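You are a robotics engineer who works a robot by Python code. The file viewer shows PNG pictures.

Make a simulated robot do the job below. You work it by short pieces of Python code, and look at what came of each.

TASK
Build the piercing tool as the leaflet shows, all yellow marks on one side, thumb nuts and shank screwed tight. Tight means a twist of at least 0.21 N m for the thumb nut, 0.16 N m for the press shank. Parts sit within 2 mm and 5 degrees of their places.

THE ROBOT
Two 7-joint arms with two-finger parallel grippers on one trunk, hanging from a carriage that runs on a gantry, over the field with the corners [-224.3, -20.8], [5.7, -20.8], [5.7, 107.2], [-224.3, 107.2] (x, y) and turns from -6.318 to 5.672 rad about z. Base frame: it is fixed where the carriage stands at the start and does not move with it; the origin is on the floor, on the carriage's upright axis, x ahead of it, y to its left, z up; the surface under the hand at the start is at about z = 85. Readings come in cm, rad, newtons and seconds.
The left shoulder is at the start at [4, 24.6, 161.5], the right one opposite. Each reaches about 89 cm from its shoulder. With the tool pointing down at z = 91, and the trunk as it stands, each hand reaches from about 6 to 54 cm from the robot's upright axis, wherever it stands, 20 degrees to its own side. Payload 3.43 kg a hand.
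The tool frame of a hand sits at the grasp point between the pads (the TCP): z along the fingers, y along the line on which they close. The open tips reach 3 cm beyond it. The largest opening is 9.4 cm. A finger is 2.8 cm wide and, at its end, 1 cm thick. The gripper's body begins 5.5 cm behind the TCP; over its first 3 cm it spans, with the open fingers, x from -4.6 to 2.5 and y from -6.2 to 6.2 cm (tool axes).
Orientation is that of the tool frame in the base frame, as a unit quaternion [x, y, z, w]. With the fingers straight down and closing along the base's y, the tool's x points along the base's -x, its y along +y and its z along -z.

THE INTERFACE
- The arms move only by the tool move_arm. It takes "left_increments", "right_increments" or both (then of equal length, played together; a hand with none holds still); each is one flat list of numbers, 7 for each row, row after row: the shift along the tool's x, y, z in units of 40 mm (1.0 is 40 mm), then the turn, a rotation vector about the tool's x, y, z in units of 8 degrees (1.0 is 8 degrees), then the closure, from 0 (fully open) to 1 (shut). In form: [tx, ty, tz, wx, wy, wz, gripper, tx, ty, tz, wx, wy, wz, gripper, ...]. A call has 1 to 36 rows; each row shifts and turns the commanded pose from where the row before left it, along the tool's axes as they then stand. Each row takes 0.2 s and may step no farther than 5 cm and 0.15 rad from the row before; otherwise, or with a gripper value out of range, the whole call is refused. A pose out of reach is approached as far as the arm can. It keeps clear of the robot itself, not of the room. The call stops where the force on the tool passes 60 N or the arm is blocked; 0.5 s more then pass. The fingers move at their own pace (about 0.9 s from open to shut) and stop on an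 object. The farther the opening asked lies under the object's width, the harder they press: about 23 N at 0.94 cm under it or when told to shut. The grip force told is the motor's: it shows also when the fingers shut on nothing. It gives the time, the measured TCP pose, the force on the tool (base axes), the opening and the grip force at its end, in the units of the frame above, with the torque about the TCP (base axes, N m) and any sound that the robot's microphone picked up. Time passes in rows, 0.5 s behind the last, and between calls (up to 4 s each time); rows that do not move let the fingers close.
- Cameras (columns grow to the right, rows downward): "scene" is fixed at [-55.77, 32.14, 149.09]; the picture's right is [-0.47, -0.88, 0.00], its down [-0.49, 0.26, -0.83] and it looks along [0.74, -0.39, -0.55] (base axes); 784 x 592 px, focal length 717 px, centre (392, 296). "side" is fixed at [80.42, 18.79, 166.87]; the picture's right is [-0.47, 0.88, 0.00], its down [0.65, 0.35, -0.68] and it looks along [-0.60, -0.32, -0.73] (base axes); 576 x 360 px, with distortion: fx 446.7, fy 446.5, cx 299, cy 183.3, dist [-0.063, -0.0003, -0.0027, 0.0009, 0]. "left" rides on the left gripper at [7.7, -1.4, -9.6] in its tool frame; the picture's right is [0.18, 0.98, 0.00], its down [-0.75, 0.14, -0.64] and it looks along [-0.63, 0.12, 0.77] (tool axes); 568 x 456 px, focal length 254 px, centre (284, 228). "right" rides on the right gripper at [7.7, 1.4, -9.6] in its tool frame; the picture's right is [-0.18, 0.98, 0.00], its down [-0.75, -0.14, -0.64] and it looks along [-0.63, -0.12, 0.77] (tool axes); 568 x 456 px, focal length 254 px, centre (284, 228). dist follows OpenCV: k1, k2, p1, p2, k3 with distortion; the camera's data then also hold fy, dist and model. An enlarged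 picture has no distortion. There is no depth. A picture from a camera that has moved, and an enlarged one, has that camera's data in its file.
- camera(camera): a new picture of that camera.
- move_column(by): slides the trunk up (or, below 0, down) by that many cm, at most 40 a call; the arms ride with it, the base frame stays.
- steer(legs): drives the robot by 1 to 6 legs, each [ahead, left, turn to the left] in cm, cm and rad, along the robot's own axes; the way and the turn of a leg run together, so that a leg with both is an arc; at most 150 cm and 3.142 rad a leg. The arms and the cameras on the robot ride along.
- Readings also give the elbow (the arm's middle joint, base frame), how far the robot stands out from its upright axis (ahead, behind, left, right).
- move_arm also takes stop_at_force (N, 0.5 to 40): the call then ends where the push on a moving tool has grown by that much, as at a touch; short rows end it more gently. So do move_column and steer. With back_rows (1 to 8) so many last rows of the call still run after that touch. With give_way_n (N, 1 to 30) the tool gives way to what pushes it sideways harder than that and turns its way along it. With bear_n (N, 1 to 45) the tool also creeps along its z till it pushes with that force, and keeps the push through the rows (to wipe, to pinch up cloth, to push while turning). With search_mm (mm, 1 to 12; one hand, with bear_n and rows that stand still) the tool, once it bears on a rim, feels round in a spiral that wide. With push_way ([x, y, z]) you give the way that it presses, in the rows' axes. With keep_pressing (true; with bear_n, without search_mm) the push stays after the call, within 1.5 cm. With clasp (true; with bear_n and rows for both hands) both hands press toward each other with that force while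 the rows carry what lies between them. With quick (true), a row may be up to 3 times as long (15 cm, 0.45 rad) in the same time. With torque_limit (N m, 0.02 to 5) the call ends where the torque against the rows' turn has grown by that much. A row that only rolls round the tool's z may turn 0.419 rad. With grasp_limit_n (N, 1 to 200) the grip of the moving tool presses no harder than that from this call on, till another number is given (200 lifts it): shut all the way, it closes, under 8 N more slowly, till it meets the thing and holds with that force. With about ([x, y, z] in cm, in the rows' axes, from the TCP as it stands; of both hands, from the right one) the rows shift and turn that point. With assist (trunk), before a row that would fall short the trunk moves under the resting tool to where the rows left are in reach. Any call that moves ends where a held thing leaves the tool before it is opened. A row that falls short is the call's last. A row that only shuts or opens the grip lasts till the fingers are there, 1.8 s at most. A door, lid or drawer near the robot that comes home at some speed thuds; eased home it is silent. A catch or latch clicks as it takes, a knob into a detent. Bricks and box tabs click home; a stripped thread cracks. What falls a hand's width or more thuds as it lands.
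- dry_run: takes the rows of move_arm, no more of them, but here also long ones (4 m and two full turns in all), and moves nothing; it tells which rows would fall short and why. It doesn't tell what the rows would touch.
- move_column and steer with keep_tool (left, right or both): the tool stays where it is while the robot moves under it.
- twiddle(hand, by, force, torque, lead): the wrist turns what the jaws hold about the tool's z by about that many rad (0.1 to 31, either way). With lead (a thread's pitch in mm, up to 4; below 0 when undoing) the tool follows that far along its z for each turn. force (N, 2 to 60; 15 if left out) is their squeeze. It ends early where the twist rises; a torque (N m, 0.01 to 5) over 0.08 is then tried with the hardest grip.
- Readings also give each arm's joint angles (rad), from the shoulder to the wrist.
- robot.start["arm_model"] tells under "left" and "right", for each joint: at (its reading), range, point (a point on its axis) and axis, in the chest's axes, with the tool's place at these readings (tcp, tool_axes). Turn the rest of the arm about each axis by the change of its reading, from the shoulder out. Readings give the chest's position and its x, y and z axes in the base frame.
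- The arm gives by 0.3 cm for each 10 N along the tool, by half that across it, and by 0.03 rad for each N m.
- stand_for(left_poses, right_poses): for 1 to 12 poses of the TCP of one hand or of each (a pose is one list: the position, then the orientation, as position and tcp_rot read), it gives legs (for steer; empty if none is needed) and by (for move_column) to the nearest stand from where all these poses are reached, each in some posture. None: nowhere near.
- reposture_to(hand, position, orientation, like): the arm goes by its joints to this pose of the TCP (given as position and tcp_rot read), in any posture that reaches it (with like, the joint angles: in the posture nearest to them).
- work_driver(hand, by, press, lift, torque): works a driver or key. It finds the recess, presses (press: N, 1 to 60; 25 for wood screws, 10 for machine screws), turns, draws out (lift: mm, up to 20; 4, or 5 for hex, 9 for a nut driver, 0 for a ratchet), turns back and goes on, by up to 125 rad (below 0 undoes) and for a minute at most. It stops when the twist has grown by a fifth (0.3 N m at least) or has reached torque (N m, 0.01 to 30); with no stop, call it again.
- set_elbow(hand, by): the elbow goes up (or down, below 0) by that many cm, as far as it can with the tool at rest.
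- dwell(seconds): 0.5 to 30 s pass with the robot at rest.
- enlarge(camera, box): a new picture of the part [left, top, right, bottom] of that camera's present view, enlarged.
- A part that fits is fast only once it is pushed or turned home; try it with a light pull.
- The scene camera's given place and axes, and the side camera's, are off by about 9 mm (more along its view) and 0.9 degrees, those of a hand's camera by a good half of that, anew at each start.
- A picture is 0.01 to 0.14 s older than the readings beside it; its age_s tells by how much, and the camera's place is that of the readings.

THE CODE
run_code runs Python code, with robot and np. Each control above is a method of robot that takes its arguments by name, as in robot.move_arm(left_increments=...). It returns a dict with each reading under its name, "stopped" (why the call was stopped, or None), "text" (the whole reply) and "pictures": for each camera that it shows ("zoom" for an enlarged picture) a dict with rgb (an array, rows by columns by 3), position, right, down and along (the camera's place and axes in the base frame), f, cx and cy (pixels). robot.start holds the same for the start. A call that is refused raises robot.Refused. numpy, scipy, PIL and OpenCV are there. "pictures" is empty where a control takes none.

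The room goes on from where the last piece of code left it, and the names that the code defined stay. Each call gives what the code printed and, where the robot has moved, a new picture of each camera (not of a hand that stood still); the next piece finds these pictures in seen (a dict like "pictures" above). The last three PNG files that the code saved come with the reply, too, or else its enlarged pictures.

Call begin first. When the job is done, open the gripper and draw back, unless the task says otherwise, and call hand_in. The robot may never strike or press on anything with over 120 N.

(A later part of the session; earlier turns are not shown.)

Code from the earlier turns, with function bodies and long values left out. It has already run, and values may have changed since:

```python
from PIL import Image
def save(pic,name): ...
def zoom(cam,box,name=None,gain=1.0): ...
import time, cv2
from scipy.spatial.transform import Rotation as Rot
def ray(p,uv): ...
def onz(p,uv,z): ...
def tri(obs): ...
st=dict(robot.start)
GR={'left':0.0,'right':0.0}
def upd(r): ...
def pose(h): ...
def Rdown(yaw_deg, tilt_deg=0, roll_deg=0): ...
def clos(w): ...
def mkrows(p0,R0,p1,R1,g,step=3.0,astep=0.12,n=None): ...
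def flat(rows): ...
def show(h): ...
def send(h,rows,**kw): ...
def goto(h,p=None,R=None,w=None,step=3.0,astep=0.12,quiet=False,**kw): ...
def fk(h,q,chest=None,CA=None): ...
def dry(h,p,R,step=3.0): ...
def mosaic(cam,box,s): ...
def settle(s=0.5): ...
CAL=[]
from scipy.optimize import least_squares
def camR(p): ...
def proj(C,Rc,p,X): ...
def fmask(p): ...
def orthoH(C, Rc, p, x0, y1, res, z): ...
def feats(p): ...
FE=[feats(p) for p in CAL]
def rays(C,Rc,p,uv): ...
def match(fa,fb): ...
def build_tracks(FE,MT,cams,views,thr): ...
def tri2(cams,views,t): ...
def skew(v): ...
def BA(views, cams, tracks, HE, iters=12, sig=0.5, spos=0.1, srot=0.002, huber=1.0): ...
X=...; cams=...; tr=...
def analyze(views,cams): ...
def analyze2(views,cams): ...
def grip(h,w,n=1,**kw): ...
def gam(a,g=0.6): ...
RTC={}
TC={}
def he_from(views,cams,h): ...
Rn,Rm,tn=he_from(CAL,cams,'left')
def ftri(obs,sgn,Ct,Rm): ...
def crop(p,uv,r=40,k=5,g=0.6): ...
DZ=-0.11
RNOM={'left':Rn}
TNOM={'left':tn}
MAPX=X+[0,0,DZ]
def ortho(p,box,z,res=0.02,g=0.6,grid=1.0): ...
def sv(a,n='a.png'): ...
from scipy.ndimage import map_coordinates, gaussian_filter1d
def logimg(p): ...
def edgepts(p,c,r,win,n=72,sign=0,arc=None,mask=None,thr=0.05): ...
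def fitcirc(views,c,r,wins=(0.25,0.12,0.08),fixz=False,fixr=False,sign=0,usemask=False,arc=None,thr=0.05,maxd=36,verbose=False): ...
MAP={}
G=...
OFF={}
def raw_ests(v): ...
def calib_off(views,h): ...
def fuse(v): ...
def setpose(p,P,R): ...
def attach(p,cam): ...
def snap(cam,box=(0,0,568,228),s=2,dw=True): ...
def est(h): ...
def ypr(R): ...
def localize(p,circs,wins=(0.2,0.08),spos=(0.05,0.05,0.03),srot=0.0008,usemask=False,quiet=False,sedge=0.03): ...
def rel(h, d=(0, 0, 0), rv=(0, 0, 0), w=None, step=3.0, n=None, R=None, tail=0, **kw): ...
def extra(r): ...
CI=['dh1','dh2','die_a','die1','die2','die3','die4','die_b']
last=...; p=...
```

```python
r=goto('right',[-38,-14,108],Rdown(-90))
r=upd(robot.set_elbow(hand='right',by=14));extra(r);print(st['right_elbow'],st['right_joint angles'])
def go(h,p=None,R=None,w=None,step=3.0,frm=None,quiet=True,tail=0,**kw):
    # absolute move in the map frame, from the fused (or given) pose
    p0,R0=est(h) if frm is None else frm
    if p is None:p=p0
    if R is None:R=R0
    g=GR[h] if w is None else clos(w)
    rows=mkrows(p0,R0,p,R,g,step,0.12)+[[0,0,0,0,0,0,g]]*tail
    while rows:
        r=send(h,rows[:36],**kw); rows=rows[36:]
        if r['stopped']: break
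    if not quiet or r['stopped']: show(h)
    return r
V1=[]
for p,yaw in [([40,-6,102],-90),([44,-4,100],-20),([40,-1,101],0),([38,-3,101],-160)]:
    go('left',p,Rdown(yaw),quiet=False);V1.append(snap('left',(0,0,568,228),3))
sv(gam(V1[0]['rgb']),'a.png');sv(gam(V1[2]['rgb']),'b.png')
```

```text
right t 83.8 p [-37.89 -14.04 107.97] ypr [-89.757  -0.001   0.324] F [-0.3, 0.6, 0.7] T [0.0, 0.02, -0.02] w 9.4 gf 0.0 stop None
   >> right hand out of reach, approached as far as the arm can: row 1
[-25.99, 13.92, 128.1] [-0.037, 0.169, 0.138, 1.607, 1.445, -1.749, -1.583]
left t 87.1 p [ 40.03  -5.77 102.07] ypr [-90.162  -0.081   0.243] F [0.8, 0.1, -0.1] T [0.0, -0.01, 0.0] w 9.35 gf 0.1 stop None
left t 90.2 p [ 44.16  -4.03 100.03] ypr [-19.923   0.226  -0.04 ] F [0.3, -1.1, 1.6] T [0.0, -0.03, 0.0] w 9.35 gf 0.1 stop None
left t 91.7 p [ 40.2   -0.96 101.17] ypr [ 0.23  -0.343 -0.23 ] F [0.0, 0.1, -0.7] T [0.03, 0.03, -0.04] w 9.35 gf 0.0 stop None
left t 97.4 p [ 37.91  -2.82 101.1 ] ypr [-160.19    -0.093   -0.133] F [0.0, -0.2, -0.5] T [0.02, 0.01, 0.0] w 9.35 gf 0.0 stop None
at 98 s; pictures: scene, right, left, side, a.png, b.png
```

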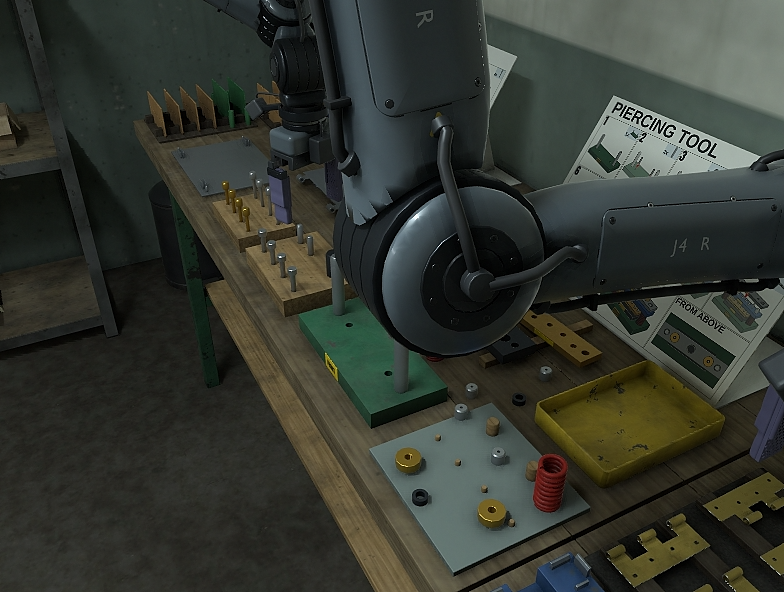

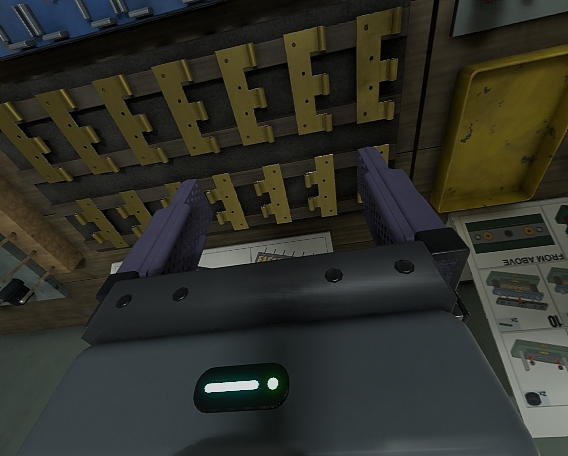

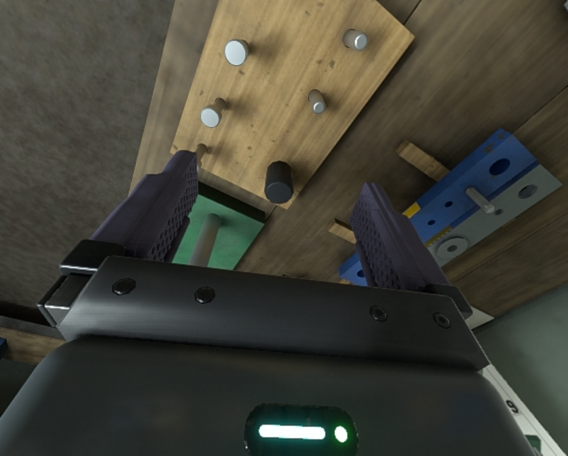

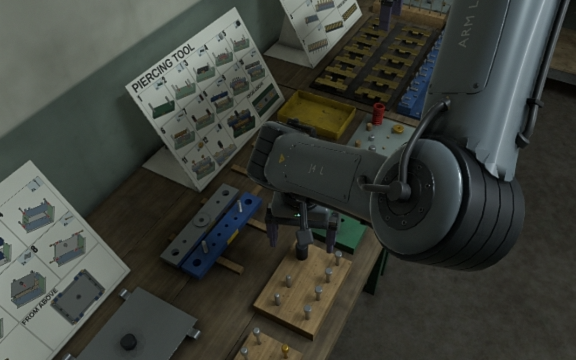

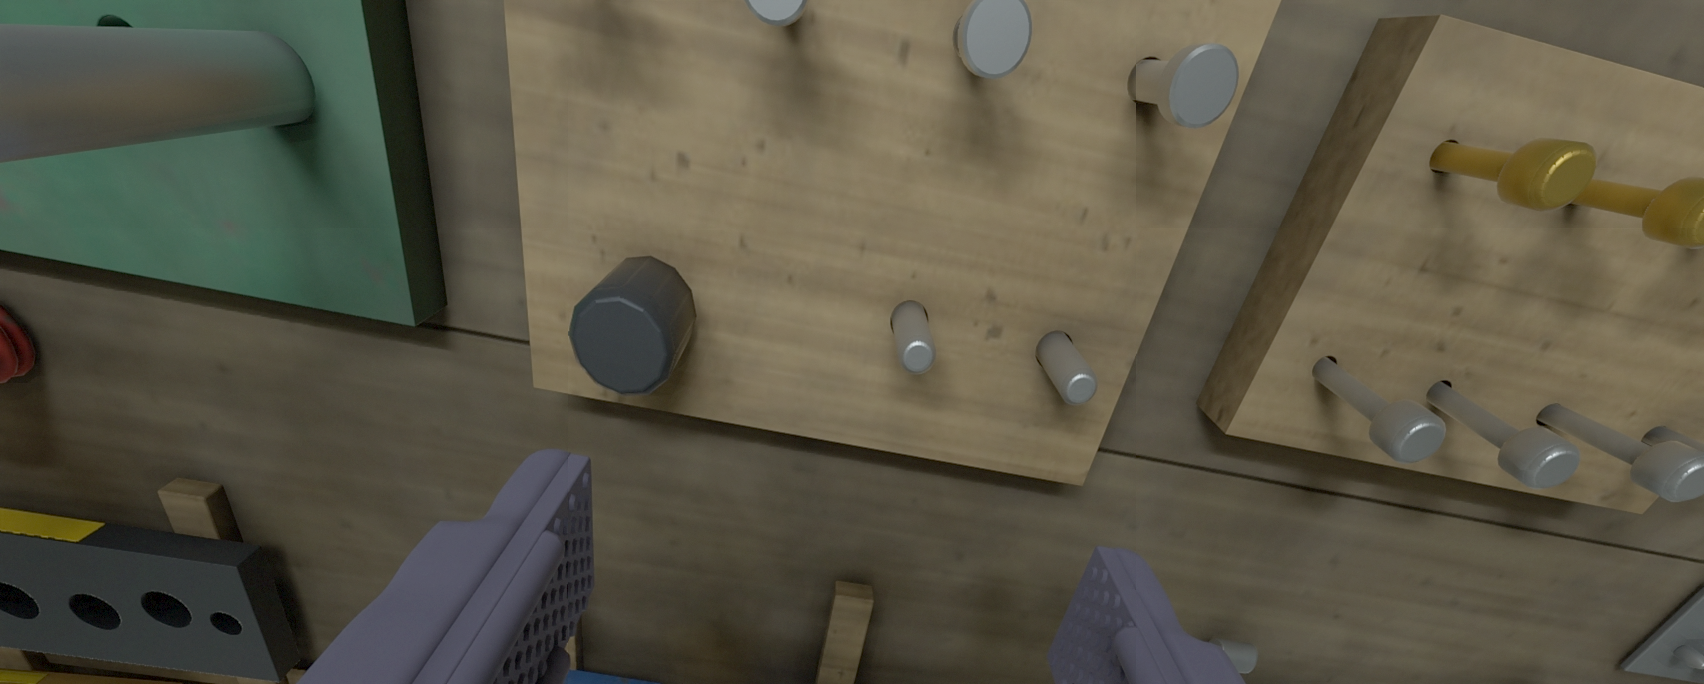

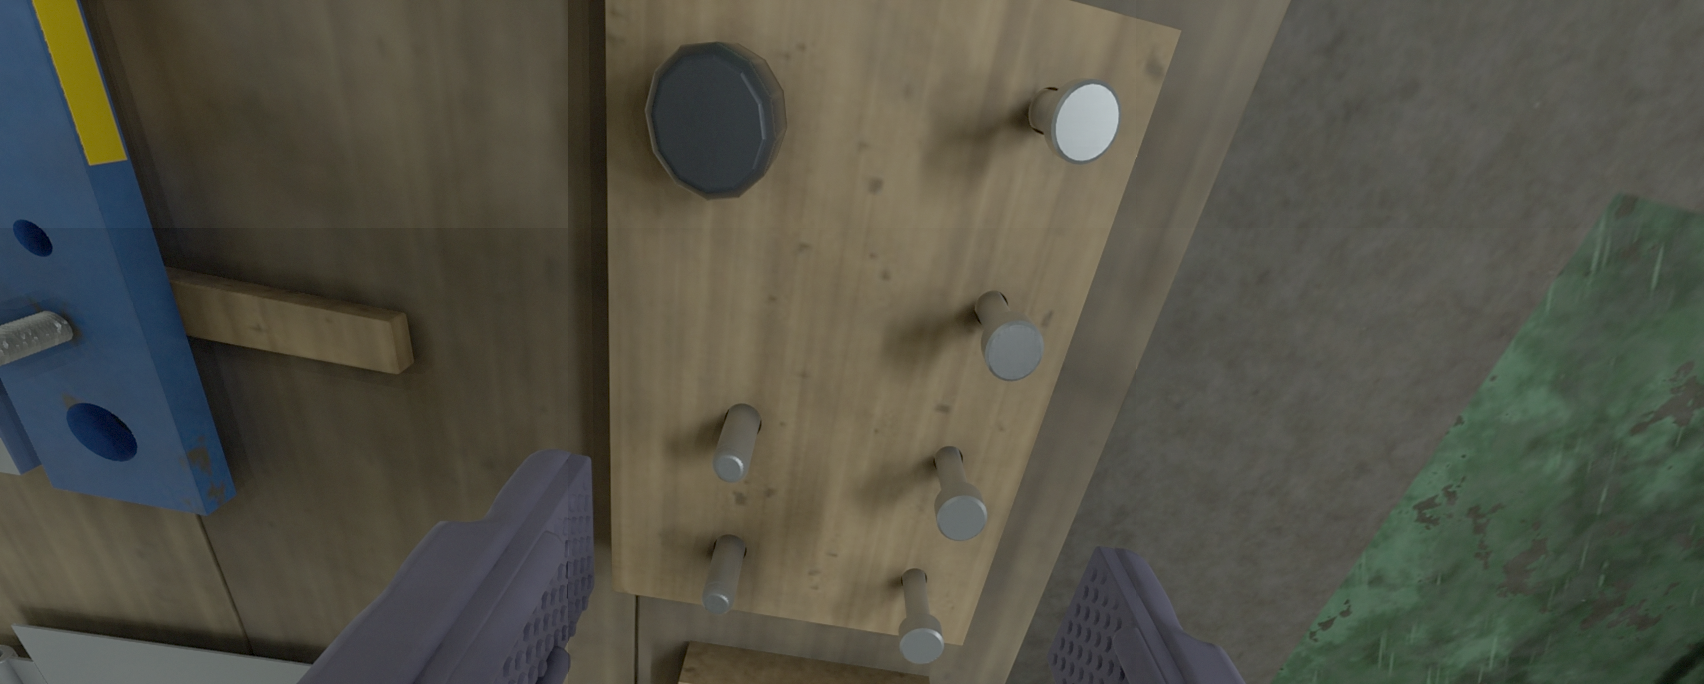

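```python
def buildmap(views,FE,tr,X):
    Dm=[];Xm=[]
    for t,x in zip(tr,X):
        for v,uv in t:
            if np.linalg.norm(proj(views[v]['C'],views[v]['R'],views[v],x)-uv)>1.2: continue
            i=np.abs(FE[v]['uv']-uv).sum(1).argmin();Dm.append(FE[v]['de'][i]);Xm.append(x)
    return np.array(Dm),np.array(Xm)
MD,MX=buildmap(CAL,FE,tr,MAPX);print(MD.shape)
def siftloc(p,keep=None,spos=(0.05,0.05,0.03),srot=0.0008,quiet=False):
    q=dict(p);q['position']=p['C'];q['right'],q['down'],q['along']=p['R'].T
    F=feats(q);h=p['cam'];P0_,R0_=fuse(p)
    ok=((MX-p['C'])@p['R'])[:,2]>3
    if keep is not None: ok&=keep(MX)
    Xs=MX[ok];Ds=MD[ok];uv=proj(p['C'],p['R'],p,Xs);s=p['f']/507
    d=np.linalg.norm(F['uv'][:,None]-uv[None],axis=2)
    D2=(F['de']**2).sum(1)[:,None]+(Ds**2).sum(1)[None]-2*F['de']@Ds.T;D2[d>9*s]=1e9
    j=D2.argmin(1);g=D2.min(1)<230**2;U=F['uv'][g];Xm=Xs[j[g]]
    if len(U)<8: print('few matches',len(U));return p
    def res(y):
        R=Rot.from_rotvec(y[3:])*R0_;return (proj(P0_+y[:3]+R.apply(TC[h]),R.as_matrix()@RTC[h],p,Xm)-U).ravel()/s
    x=np.zeros(6)
    for k in(3,0.7):
        def tot(y):
            r=res(y);r=np.sign(r)*k*np.sqrt(np.log1p((r/k)**2));return np.concatenate([r/0.6,y[:3]/spos,y[3:]/srot])
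        x=least_squares(tot,x,x_scale=[.05]*3+[.001]*3).x
    setpose(p,P0_+x[:3],Rot.from_rotvec(x[3:])*R0_);p['P0'],p['R0']=p['P'],p['Rt']
    if not quiet: print('  sift',len(U),'med %.2f'%np.median(abs(res(x))),'corr',x[:3],np.degrees(x[3:]),'-> P',p['P'],'ypr',ypr(p['Rt']))
    return p
for p in V1: siftloc(p)
def tri3(obs):
    A=np.zeros((3,3));b=np.zeros(3);L=[]
    for p,uv in obs:
        d=rays(p['C'],p['R'],p,np.array(uv,float));M=np.eye(3)-np.outer(d,d);A+=M;b+=M@p['C'];L.append((M,p['C']))
    X=np.linalg.solve(A,b);return X,[round(float(np.linalg.norm(M@(X-o))),3) for M,o in L]
def atz(p,uv,z):
    d=rays(p['C'],p['R'],p,np.array(uv,float));return p['C']+d*(z-p['C'][2])/d[2]
for n,a,b,r in [('dow1',(917,356),(731,466),.33),('dow2',(1079,388),(717,602),.33),('shank',(617,346),(708,120),1.05),('pu3',(996,37),(962,517),.65),('pu4',(1203,86),(922,645),.65)]:
    X_,e=tri3([(V1[0],a),(V1[2],b)]);x,q=fitcirc(V1,X_,r,wins=(0.1,0.05),usemask=True);print(n,X_,e,x,q);MAP[n]=x
for n,b in [('pu1',(1087,121)),('pu2',(1014,349))]:
    x,q=fitcirc(V1,atz(V1[2],b,MAP['pu3'][2]),.65,wins=(0.1,0.05),usemask=True);print(n,x,q);MAP[n]=x
sv(np.vstack([ortho(V1[0],(30,50,-8,-1),88.0,0.02),ortho(V1[3],(30,50,-8,-1),88.0,0.02)]))
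```

```text
(3884, 128)
  sift 192 med 0.34 corr [-0.014  0.018  0.08 ] [-0.003  0.016 -0.001] -> P [ 39.999  -5.821 102.069] ypr [-90.155  -0.186   0.261]
  sift 85 med 0.36 corr [0.08  0.101 0.029] [ 0.016 -0.022  0.008] -> P [44.057 -4.005 99.968] ypr [-19.952   0.228  -0.082]
  sift 116 med 0.32 corr [0.067 0.111 0.03 ] [-0.003 -0.003  0.01 ] -> P [ 40.142  -0.943 101.074] ypr [ 0.037 -0.184 -0.215]
  sift 106 med 0.33 corr [0.009 0.038 0.01 ] [-0.013 -0.025  0.027] -> P [ 37.906  -2.861 101.107] ypr [-159.982   -0.101   -0.139]
dow1 [41.648 -3.816 91.295] [0.026, 0.026] [41.667 -3.83  91.336  0.369] (255, 255, 0.0047)
dow2 [46.121 -3.821 91.346] [0.005, 0.005] [46.167 -3.824 91.335  0.37 ] (224, 226, 0.0048)
shank [34.079 -4.887 91.725] [0.006, 0.006] [34.109 -4.903 91.795  1.107] (160, 173, 0.0118)
pu3 [41.638  2.642 91.906] [0.029, 0.029] [41.61   2.64  91.965  0.671] (195, 240, 0.0144)
pu4 [46.148  2.681 91.883] [0.003, 0.003] [46.151  2.665 91.919  0.695] (198, 204, 0.0033)
pu1 None None
pu2 [37.162  2.659 91.978  0.618] (201, 201, 0.0025)
at 98 s; pictures: a.png
```

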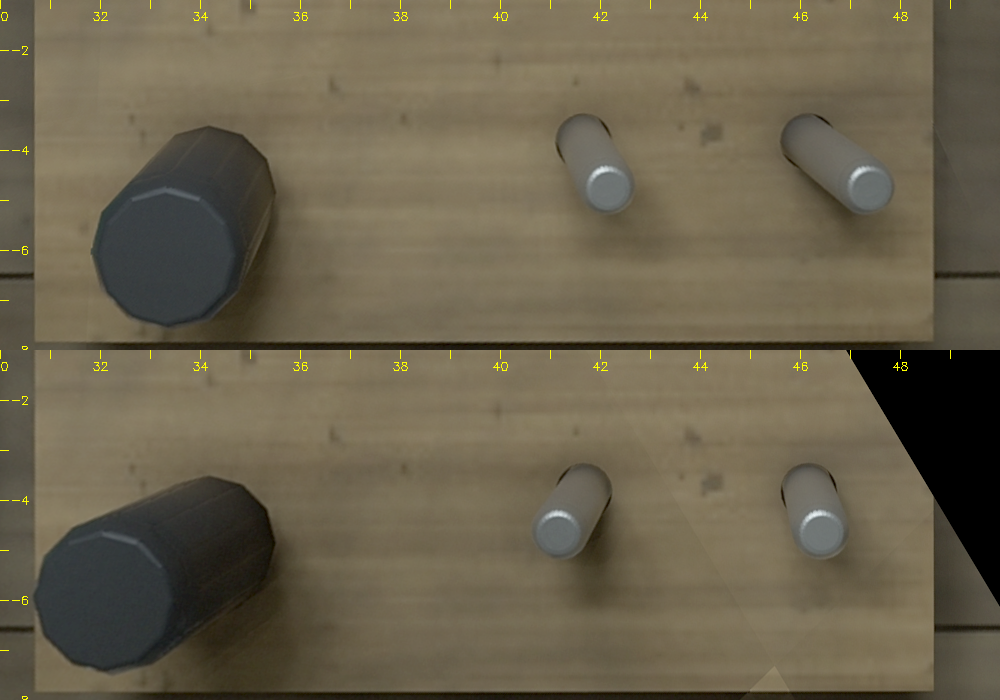

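```python
L='left'
def look(circs,h='left',box=(95,0,473,228),s=3,quiet=False,**kw):
    p=snap(h,box,s); return localize(p,circs,quiet=quiet,**kw)
def fr(p): return p['P'],p['Rt']
def aerr(R0,R1): return np.degrees((R1*R0.inv()).as_rotvec())
def servo(tgt,R,circs,h='left',tol=0.035,atol=0.15,ztol=0.1,n=5,p=None,**kw):
    for i in range(n+1):
        if p is None or i>0: p=look(circs,h,quiet=True,**kw)
        e=np.array(tgt)-p['P'];a=aerr(p['Rt'],R)
        print('   servo err',e,a,'F',st[h+'_ft_force'])
        if (np.hypot(*e[:2])<tol and abs(e[2])<ztol and np.abs(a).max()<atol) or i==n: break
        go(h,tgt,R,frm=fr(p))
    return p
def draw(p,circs,col=(255,0,0),img=None,g=0.6):
    a=gam(p['rgb'],g).copy() if img is None else img
    th=np.linspace(0,2*np.pi,40)
    for c in circs:
        c=MAP[c] if isinstance(c,str) else c
        uv=proj(p['C'],p['R'],p,np.stack([c[0]+c[3]*np.cos(th),c[1]+c[3]*np.sin(th),np.full(40,c[2])],-1))
        for u in uv: cv2.circle(a,(int(round(u[0]*8)),int(round(u[1]*8))),5,col,-1,cv2.LINE_AA,3)
    return a
d=MAP['dow1']
go(L,[d[0],d[1],100.5],Rdown(0),w=2.6)
go(L,[d[0],d[1],95.5],Rdown(0))
p=servo([d[0],d[1],95.5],Rdown(0),['dow1'],wins=(0.12,0.05))
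sv(draw(p,['dow1','dow2']))
```

```text
servo err [-0.285 -0.27   0.042] [-0.013 -0.025 -0.035] F [0.0, 0.0, -0.4]
   servo err [ 0.155  0.01  -0.056] [-0.031  0.007 -0.02 ] F [-0.3, 0.3, 0.9]
   servo err [-0.027  0.046  0.105] [ 0.008 -0.002 -0.086] F [0.7, 0.0, 0.8]
   servo err [-0.018  0.041  0.002] [-0.06  -0.024 -0.063] F [-0.1, 0.5, -0.6]
   servo err [ 0.06  -0.013  0.023] [-0.018 -0.021 -0.055] F [0.4, -0.1, -0.1]
   servo err [ 0.069 -0.008  0.001] [ 0.014 -0.022 -0.055] F [-0.3, -0.1, -0.6]
at 109 s; pictures: scene, left, side, a.png
```

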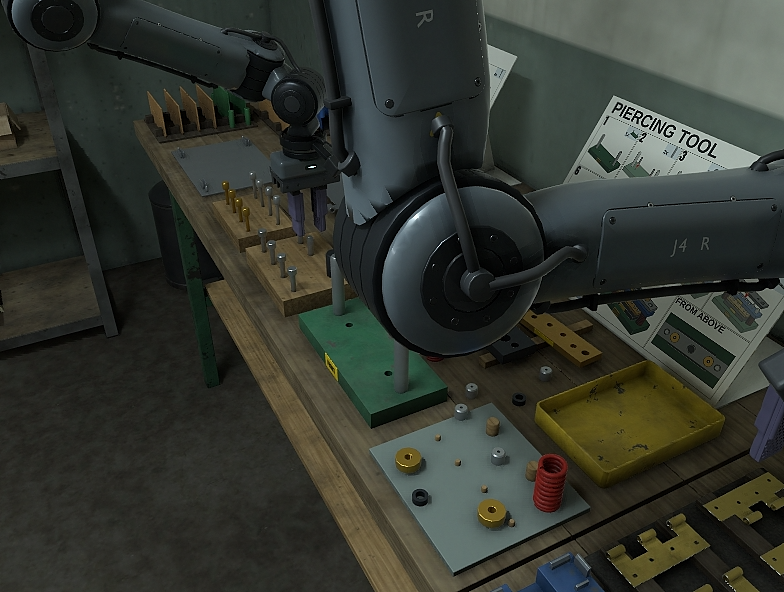

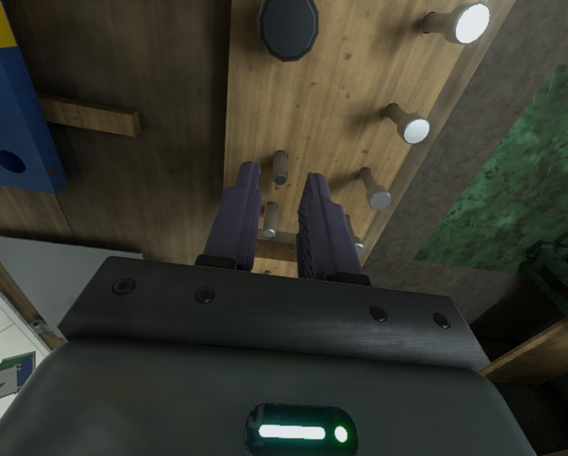

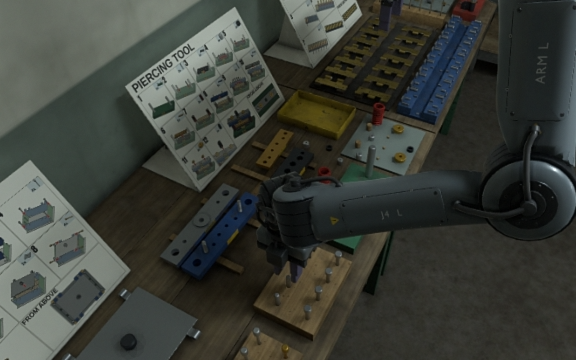

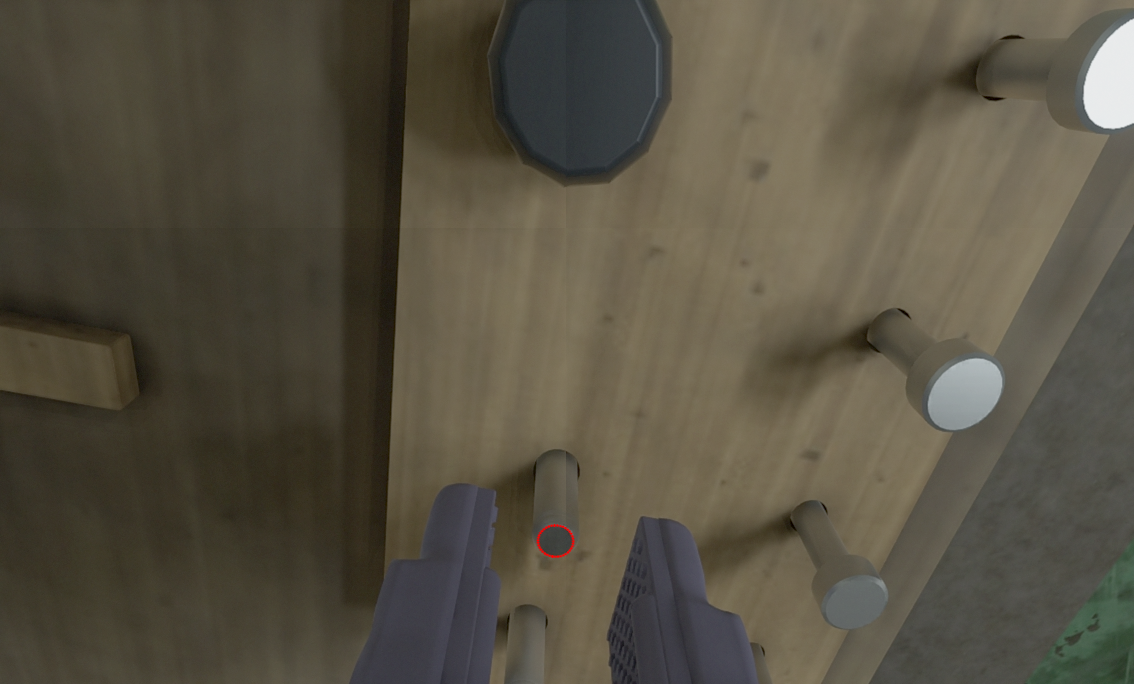

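```python
def tproj(p,Xt):
    h=p['cam'];return proj(TC[h],RTC[h],p,Xt)
def boxpts(x,y,z): return np.array([[a,b,c] for a in x for b in y for c in z],float)
def fmask(p,held=None):
    h=p['cam'];s=p['f']/253.55;m=np.full(p['rgb'].shape[:2],255,np.uint8);w=p['w']/2
    body={'left':[(0,235),(80,235),(110,250),(440,285),(568,285),(568,456),(0,456)],'right':[(0,275),(100,275),(440,222),(568,222),(568,456),(0,456)]}[h]
    cv2.fillPoly(m,[((np.array(body)-[284,228])*s+[p['cx'],p['cy']]).astype(np.int32)],0)
    B=[]
    for sg in(-1,1):
        B+=[boxpts((-1.5,1.5),(sg*(w-.12),sg*(w+1.15)),(0,3.1)),boxpts((-1.55,1.55),(sg*(w-.15),sg*(w+1.75)),(-5,1.3))]
    B+=list(p.get('held',[]))
    for b in B: cv2.fillConvexPoly(m,cv2.convexHull(tproj(p,b).astype(np.int32)),0)
    return m
def looks(h='left',box=(0,0,568,228),s=2,quiet=False,keep=None,circs=None):
    p=snap(h,box,s); siftloc(p,keep=keep,spos=(.07,.07,.04),quiet=quiet)
    return p
p=looks()
go(L,[d[0],d[1],92.55],Rdown(0),frm=fr(p),step=1.0)
p=looks();show(L)
a=gam(p['rgb']).copy();a[fmask(p)==0]//=2;sv(a)
```

```text
sift 98 med 0.52 corr [-0.02   0.072  0.025] [-0.008 -0.008 -0.016] -> P [41.628 -3.824 95.522] ypr [ 0.04   0.01  -0.028]
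  sift 84 med 0.51 corr [0.029 0.084 0.051] [-0.02   0.017  0.06 ] -> P [41.691 -3.792 92.55 ] ypr [-0.425 -0.364 -0.136]
left t 111.0 p [41.69 -3.79 92.51] ypr [-0.572 -0.459 -0.227] F [0.3, 0.0, 0.7] T [0.01, 0.02, 0.01] w 2.59 gf 0.1 stop None
at 111 s; pictures: scene, left, side, a.png
```

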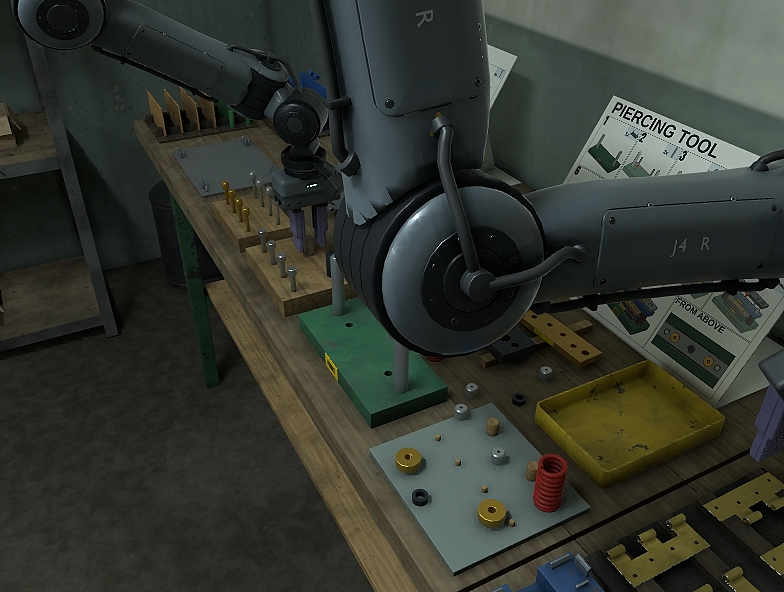

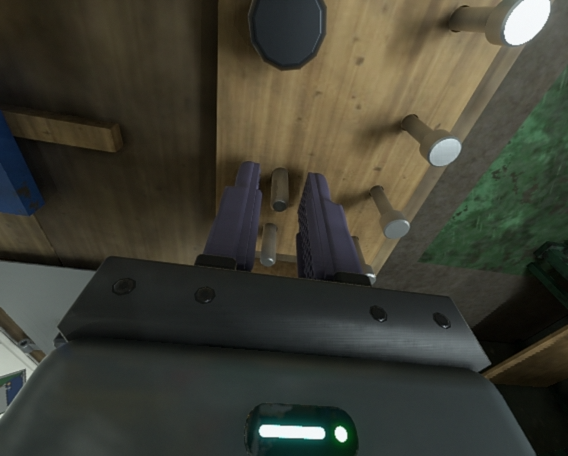

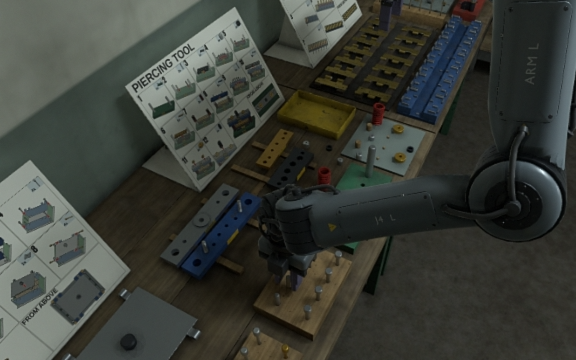

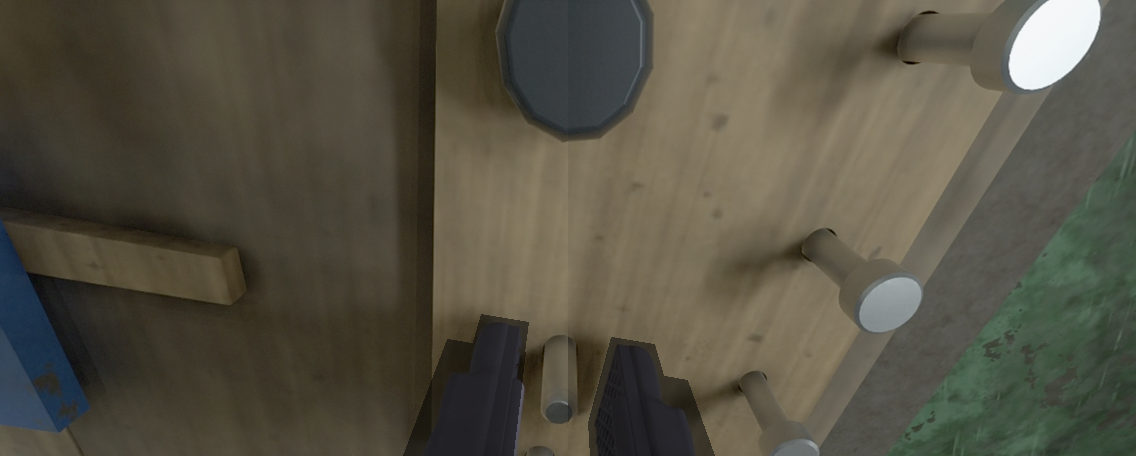

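```python
go(L,[d[0],d[1],92.55],Rdown(0),frm=fr(p))
p=looks()
grip(L,0,2);show(L)
p=looks(); PG=p
def inhand(p,X): return p['Rt'].inv().apply(np.array(X)-p['P'])
print('top in hand',inhand(p,d[:3]))
for i in range(3):
    rel(L,(0,0,1.0),step=0.5,stop_at_force=8);show(L)
rel(L,(0,0,3.0),step=1.0,stop_at_force=8);show(L)
p=snap(L,(225,130,343,225),4.8);sv(gam(p['rgb']))
z=zoom('scene',[260,190,350,270],'b.png',1.5)
```

```text
sift 71 med 0.57 corr [0.041 0.021 0.047] [-0.013  0.027 -0.03 ] -> P [41.569 -3.842 92.648] ypr [0.087 0.085 0.14 ]
left t 112.9 p [41.56 -3.81 92.63] ypr [ 0.115 -0.     0.115] F [-0.1, -0.7, -0.2] T [-0.03, 0.01, -0.02] w 0.88 gf 23.1 stop None
  sift 84 med 0.46 corr [0.072 0.021 0.056] [-0.053 -0.005 -0.008] -> P [41.566 -3.843 92.645] ypr [0.079 0.067 0.103]
top in hand [-0.102  0.01   1.309]
left t 114.2 p [41.63 -3.76 93.72] ypr [ 0.114 -0.115  0.229] F [1.1, 0.0, -1.1] T [-0.01, 0.03, 0.03] w 0.88 gf 23.4 stop None
left t 115.1 p [41.64 -3.83 94.66] ypr [0.    0.    0.115] F [-0.2, -0.6, -1.3] T [-0.03, 0.05, 0.02] w 0.88 gf 23.3 stop None
left t 116.0 p [41.97 -4.03 95.58] ypr [ 0.114 -0.115  0.114] F [0.4, 0.0, -0.1] T [0.02, -0.02, 0.01] w 0.88 gf 23.0 stop None
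left t 117.7 p [41.81 -3.88 98.64] ypr [ 0.114 -0.115  0.114] F [0.3, 0.7, -1.0] T [-0.03, -0.01, -0.01] w 0.88 gf 22.9 stop None
at 118 s; pictures: scene, left, side, a.png, b.png
```

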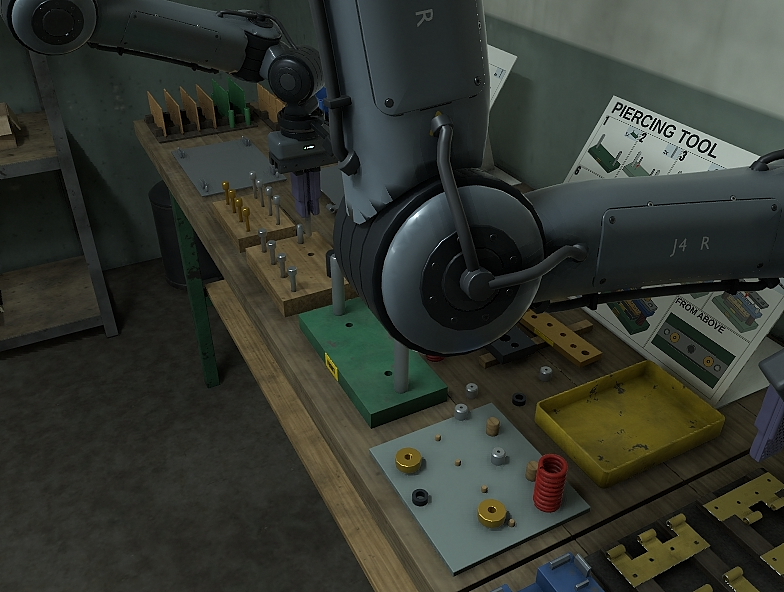

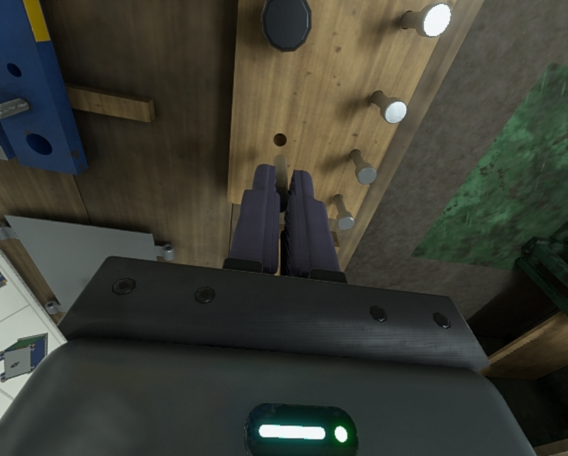

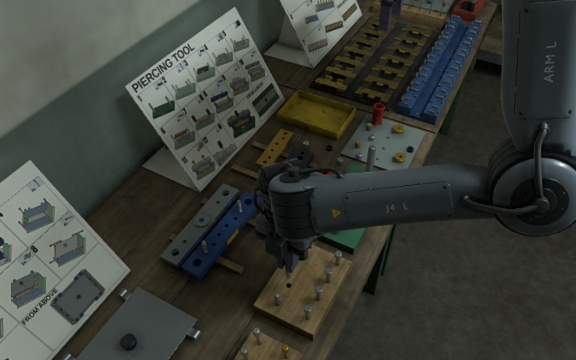

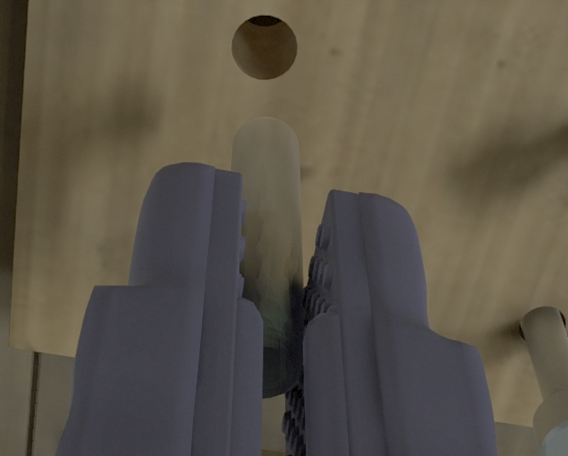

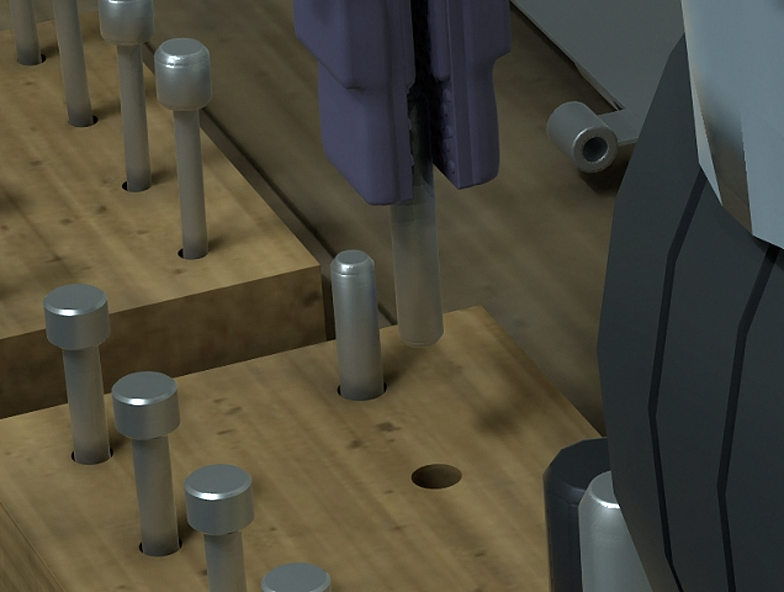

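```python
def tray(p,uv): return rays(TC[p['cam']],RTC[p['cam']],p,np.array(uv,float))
def at_tool(p,uv,axis,val):
    d_=tray(p,uv);o=TC[p['cam']];return o+d_*(val-o[axis])/d_[axis]
print(at_tool(p,(265,117),0,-0.1+0.36),at_tool(p,(265,117),0,-0.1+0.5))
h2=MAP['dh2']
go(L,[41.7,-3.8,106],Rdown(0))
go(L,[h2[0],h2[1],106],Rdown(0))
go(L,[h2[0],h2[1],100],Rdown(0))
p=look(['dh2'],box=(225,100,343,195),s=4.8);last=p['P'];cum=np.zeros(3);P_0=last
for dd,kw in [((0,0,-1),{}),((0,0,-1),{}),((0,0,-1),dict(stop_at_force=5)),((0,0,-1),dict(stop_at_force=5)),((0,0,4),dict(step=1)),((0,0,-4),dict(step=0.2)),((0,0,4),dict(step=0.2)),((0,0,-4),dict(step=.5,stop_at_force=5)),((0,0,4),dict(step=.5,stop_at_force=5)),((0,0,-4),dict(step=4)),((0,0,2),dict(step=4)),((0,0,-0.3),{}),((0,0,-0.3),{}),((0,0,-0.3),{}),((0,0,-0.3),{})]:
    rel(L,dd,**kw);cum+=dd;p=look(['dh2'],box=(225,100,343,195),s=4.8,quiet=True);print(dd,kw,'step err',p['P']-last-dd,'cum',p['P']-P_0-cum,ypr(p['Rt']),st['left_joint angles']);last=p['P']
sv(draw(p,['dh2']))
```

```text
[ 0.26  -0.082  7.3  ] [ 0.4   -0.105  6.974]
   >> left hand out of reach, approached as far as the arm can: row 3 (row 3: joint 5, 7 at its end (1 is at the shoulder); short by 3.0 cm and 0.017 rad)
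  loc 1 circles, inl 72/72 corr [0.07  0.076 0.013] [ 0.014 -0.014  0.   ] -> P [ 21.223  -1.203 100.191] ypr [-0.008 -0.439 -0.005]
(0, 0, -1) {} step err [-0.097  0.019  0.175] cum [-0.097  0.019  0.175] [ 0.016 -0.444 -0.066] [-0.41, 0.379, -0.457, 1.845, -0.443, -1.285, 2.573]
(0, 0, -1) {} step err [-0.054  0.02   0.013] cum [-0.151  0.039  0.188] [ 0.07  -0.382 -0.045] [-0.394, 0.387, -0.485, 1.812, -0.415, -1.258, 2.569]
(0, 0, -1) {'stop_at_force': 5} step err [-0.058  0.036 -0.014] cum [-0.209  0.074  0.174] [ 0.056 -0.276 -0.043] [-0.379, 0.393, -0.508, 1.777, -0.391, -1.232, 2.562]
   >> stopped in row 1 (left hand): the force on the tool changed by as much as was asked; the commanded pose now lies on the row's line, as far along as the tool got
(0, 0, -1) {'stop_at_force': 5} step err [-0.078  0.028  0.204] cum [-0.287  0.102  0.379] [ 0.015 -0.346  0.093] [-0.365, 0.394, -0.525, 1.747, -0.37, -1.213, 2.555]
(0, 0, 4) {'step': 1} step err [ 0.262 -0.097 -0.121] cum [-0.025  0.005  0.258] [-0.023 -0.249  0.149] [-0.442, 0.349, -0.41, 1.883, -0.456, -1.318, 2.536]
(0, 0, -4) {'step': 0.2} step err [-0.24  -0.051  0.132] cum [-0.264 -0.046  0.39 ] [-0.001 -0.415 -0.012] [-0.363, 0.393, -0.524, 1.745, -0.374, -1.215, 2.555]
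(0, 0, 4) {'step': 0.2} step err [ 0.243  0.008 -0.088] cum [-0.021 -0.039  0.302] [-0.038 -0.329  0.108] [-0.442, 0.347, -0.407, 1.883, -0.456, -1.318, 2.532]
   >> stopped in row 8 (left hand): the force on the tool changed by as much as was asked; the commanded pose now lies on the row's line, as far along as the tool got
(0, 0, -4) {'step': 0.5, 'stop_at_force': 5} step err [-0.13   0.052  0.256] cum [-0.151  0.013  0.558] [-0.001 -0.307  0.089] [-0.37, 0.391, -0.511, 1.751, -0.38, -1.216, 2.553]
(0, 0, 4) {'step': 0.5, 'stop_at_force': 5} step err [ 0.054  0.008 -0.13 ] cum [-0.097  0.022  0.428] [ 0.001 -0.288  0.104] [-0.443, 0.347, -0.408, 1.887, -0.456, -1.321, 2.534]
(0, 0, -4) {'step': 4} step err [-0.148 -0.126 -0.007] cum [-0.245 -0.104  0.421] [ 0.042 -0.381  0.124] [-0.36, 0.393, -0.524, 1.745, -0.384, -1.216, 2.566]
(0, 0, 2) {'step': 4} step err [ 0.197  0.085 -0.062] cum [-0.048 -0.019  0.359] [ 0.039 -0.248  0.082] [-0.4, 0.377, -0.466, 1.815, -0.428, -1.264, 2.56]
(0, 0, -0.3) {} step err [ 0.008  0.001 -0.057] cum [-0.04  -0.017  0.302] [ 0.059 -0.327  0.066] [-0.394, 0.38, -0.473, 1.803, -0.419, -1.255, 2.559]
(0, 0, -0.3) {} step err [ 0.003 -0.006  0.124] cum [-0.037 -0.023  0.426] [ 0.025 -0.25   0.1  ] [-0.391, 0.382, -0.478, 1.796, -0.414, -1.25, 2.557]
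(0, 0, -0.3) {} step err [-0.046  0.016  0.004] cum [-0.083 -0.007  0.429] [ 0.029 -0.273  0.12 ] [-0.386, 0.384, -0.487, 1.785, -0.405, -1.243, 2.557]
(0, 0, -0.3) {} step err [0.    0.004 0.007] cum [-0.083 -0.002  0.436] [-0.003 -0.272  0.09 ] [-0.38, 0.386, -0.494, 1.775, -0.398, -1.234, 2.555]
at 152 s; pictures: scene, left, side, a.png
```

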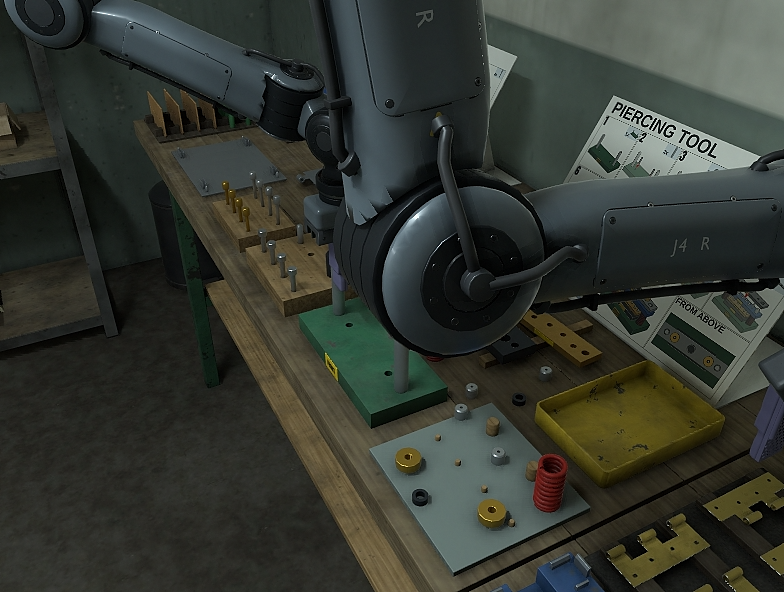

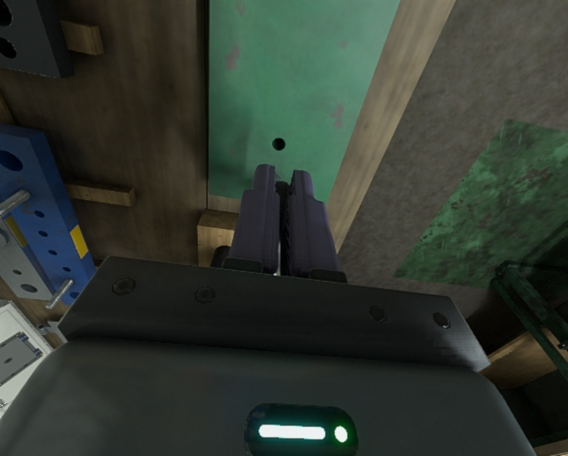

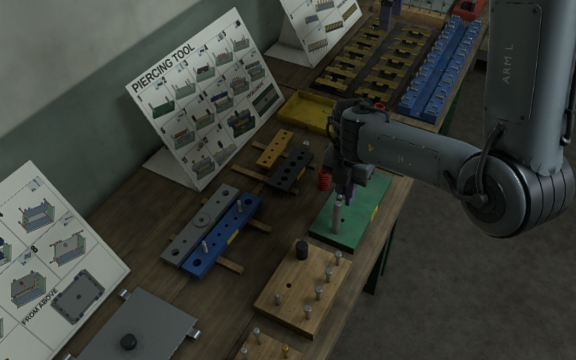

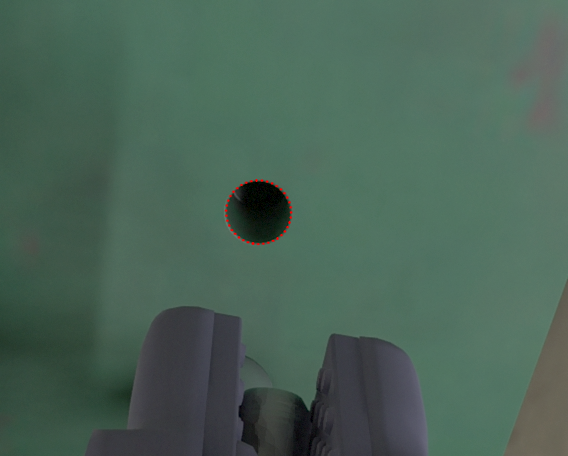

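```python
show(L)
a=zoom('side',[300,150,396,225]);b=zoom('left',[215,130,350,240]);c=zoom('scene',[280,215,410,345])
sv(gam(a['rgb']),'a.png');sv(gam(b['rgb']),'b.png');sv(gam(c['rgb']),'c.png')
```

```text
left t 151.6 p [21.23 -1.36 97.44] ypr [-0.    -0.229  0.115] F [1.0, 0.2, 0.0] T [0.02, 0.03, 0.01] w 0.88 gf 22.9 stop None
at 152 s; pictures: a.png, b.png, c.png
```

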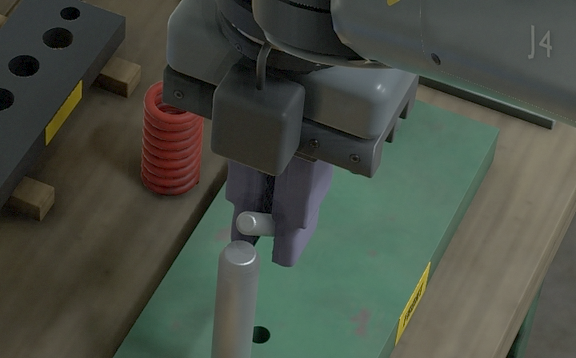

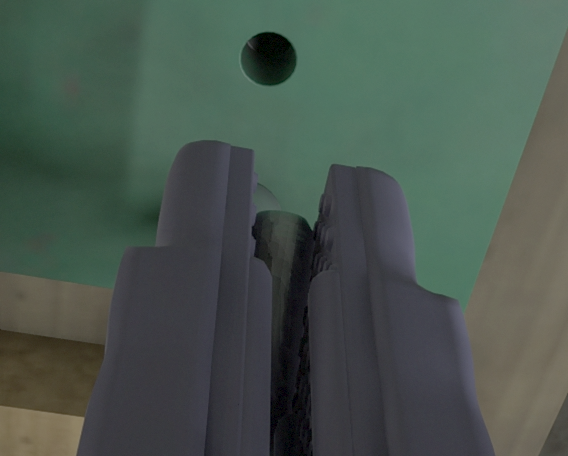

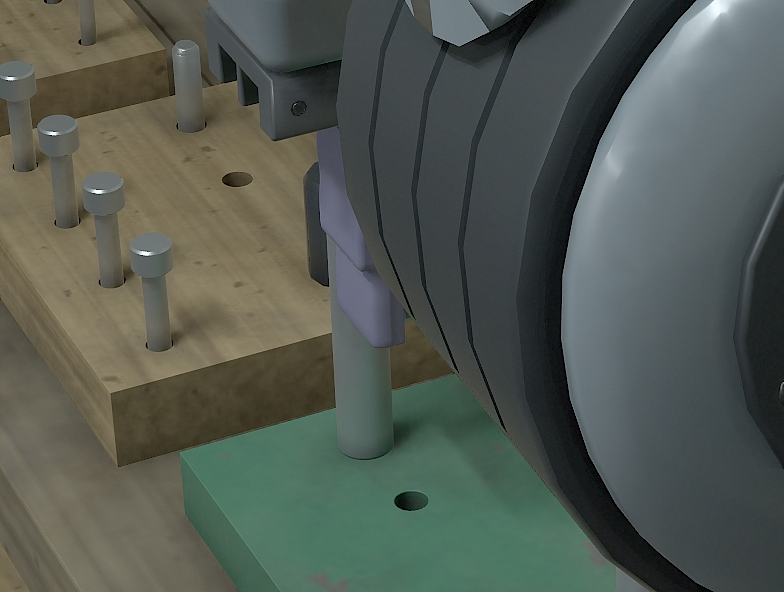

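```python
class Halt(Exception): pass
def send(h,rows,expect=False,**kw):
    r=upd(robot.move_arm(**{h+'_increments':flat(rows)},**kw)); GR[h]=rows[-1][6]; extra(r)
    if 'out of reach' in r['text'] or (r['stopped'] and not expect):
        show(h); raise Halt(str(r['stopped']))
    return r
def dryto(h,p,R,frm=None):
    p0,R0=est(h) if frm is None else frm
    n=int(min(36,max(1,np.ceil(np.linalg.norm(np.array(p)-p0)/3),np.ceil((R0.inv()*R).magnitude()/0.12))))
    return robot.dry_run(**{h+'_increments':flat(mkrows(p0,R0,p,R,GR[h],n=n))})['text']
rel(L,(0,0,4),step=1,stop_at_force=10)
go(L,[21.3,-9,103],Rdown(0))
go(L,[18,-7,103],Rdown(-90),quiet=False)
p=looks(keep=lambda X:(X[:,2]<86.5)|(X[:,0]>29))
for k in('dh1','dh2'):
    print(k,MAP[k],fitcirc([p],MAP[k][:3],MAP[k][3],fixz=True))
sv(draw(p,['dh1','dh2','pil1','pil2']))
```

```text
left t 157.8 p [ 18.3   -6.82 103.1 ] ypr [-90.     -0.162  -0.162] F [0.7, -0.4, 0.1] T [0.0, -0.02, 0.02] w 0.88 gf 23.1 stop None
  sift 268 med 0.32 corr [-0.024  0.017  0.075] [ 0.021 -0.004  0.025] -> P [ 18.298  -6.945 103.184] ypr [-89.863  -0.224  -0.281]
dh1 [ 9.049 -1.358 87.439  0.542] (array([ 9.045, -1.356, 87.439,  0.542]), (72, 72, 0.002))
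dh2 [21.259 -1.344 87.452  0.543] (array([21.257, -1.343, 87.452,  0.542]), (72, 72, 0.003))
at 158 s; pictures: scene, left, side, a.png
```

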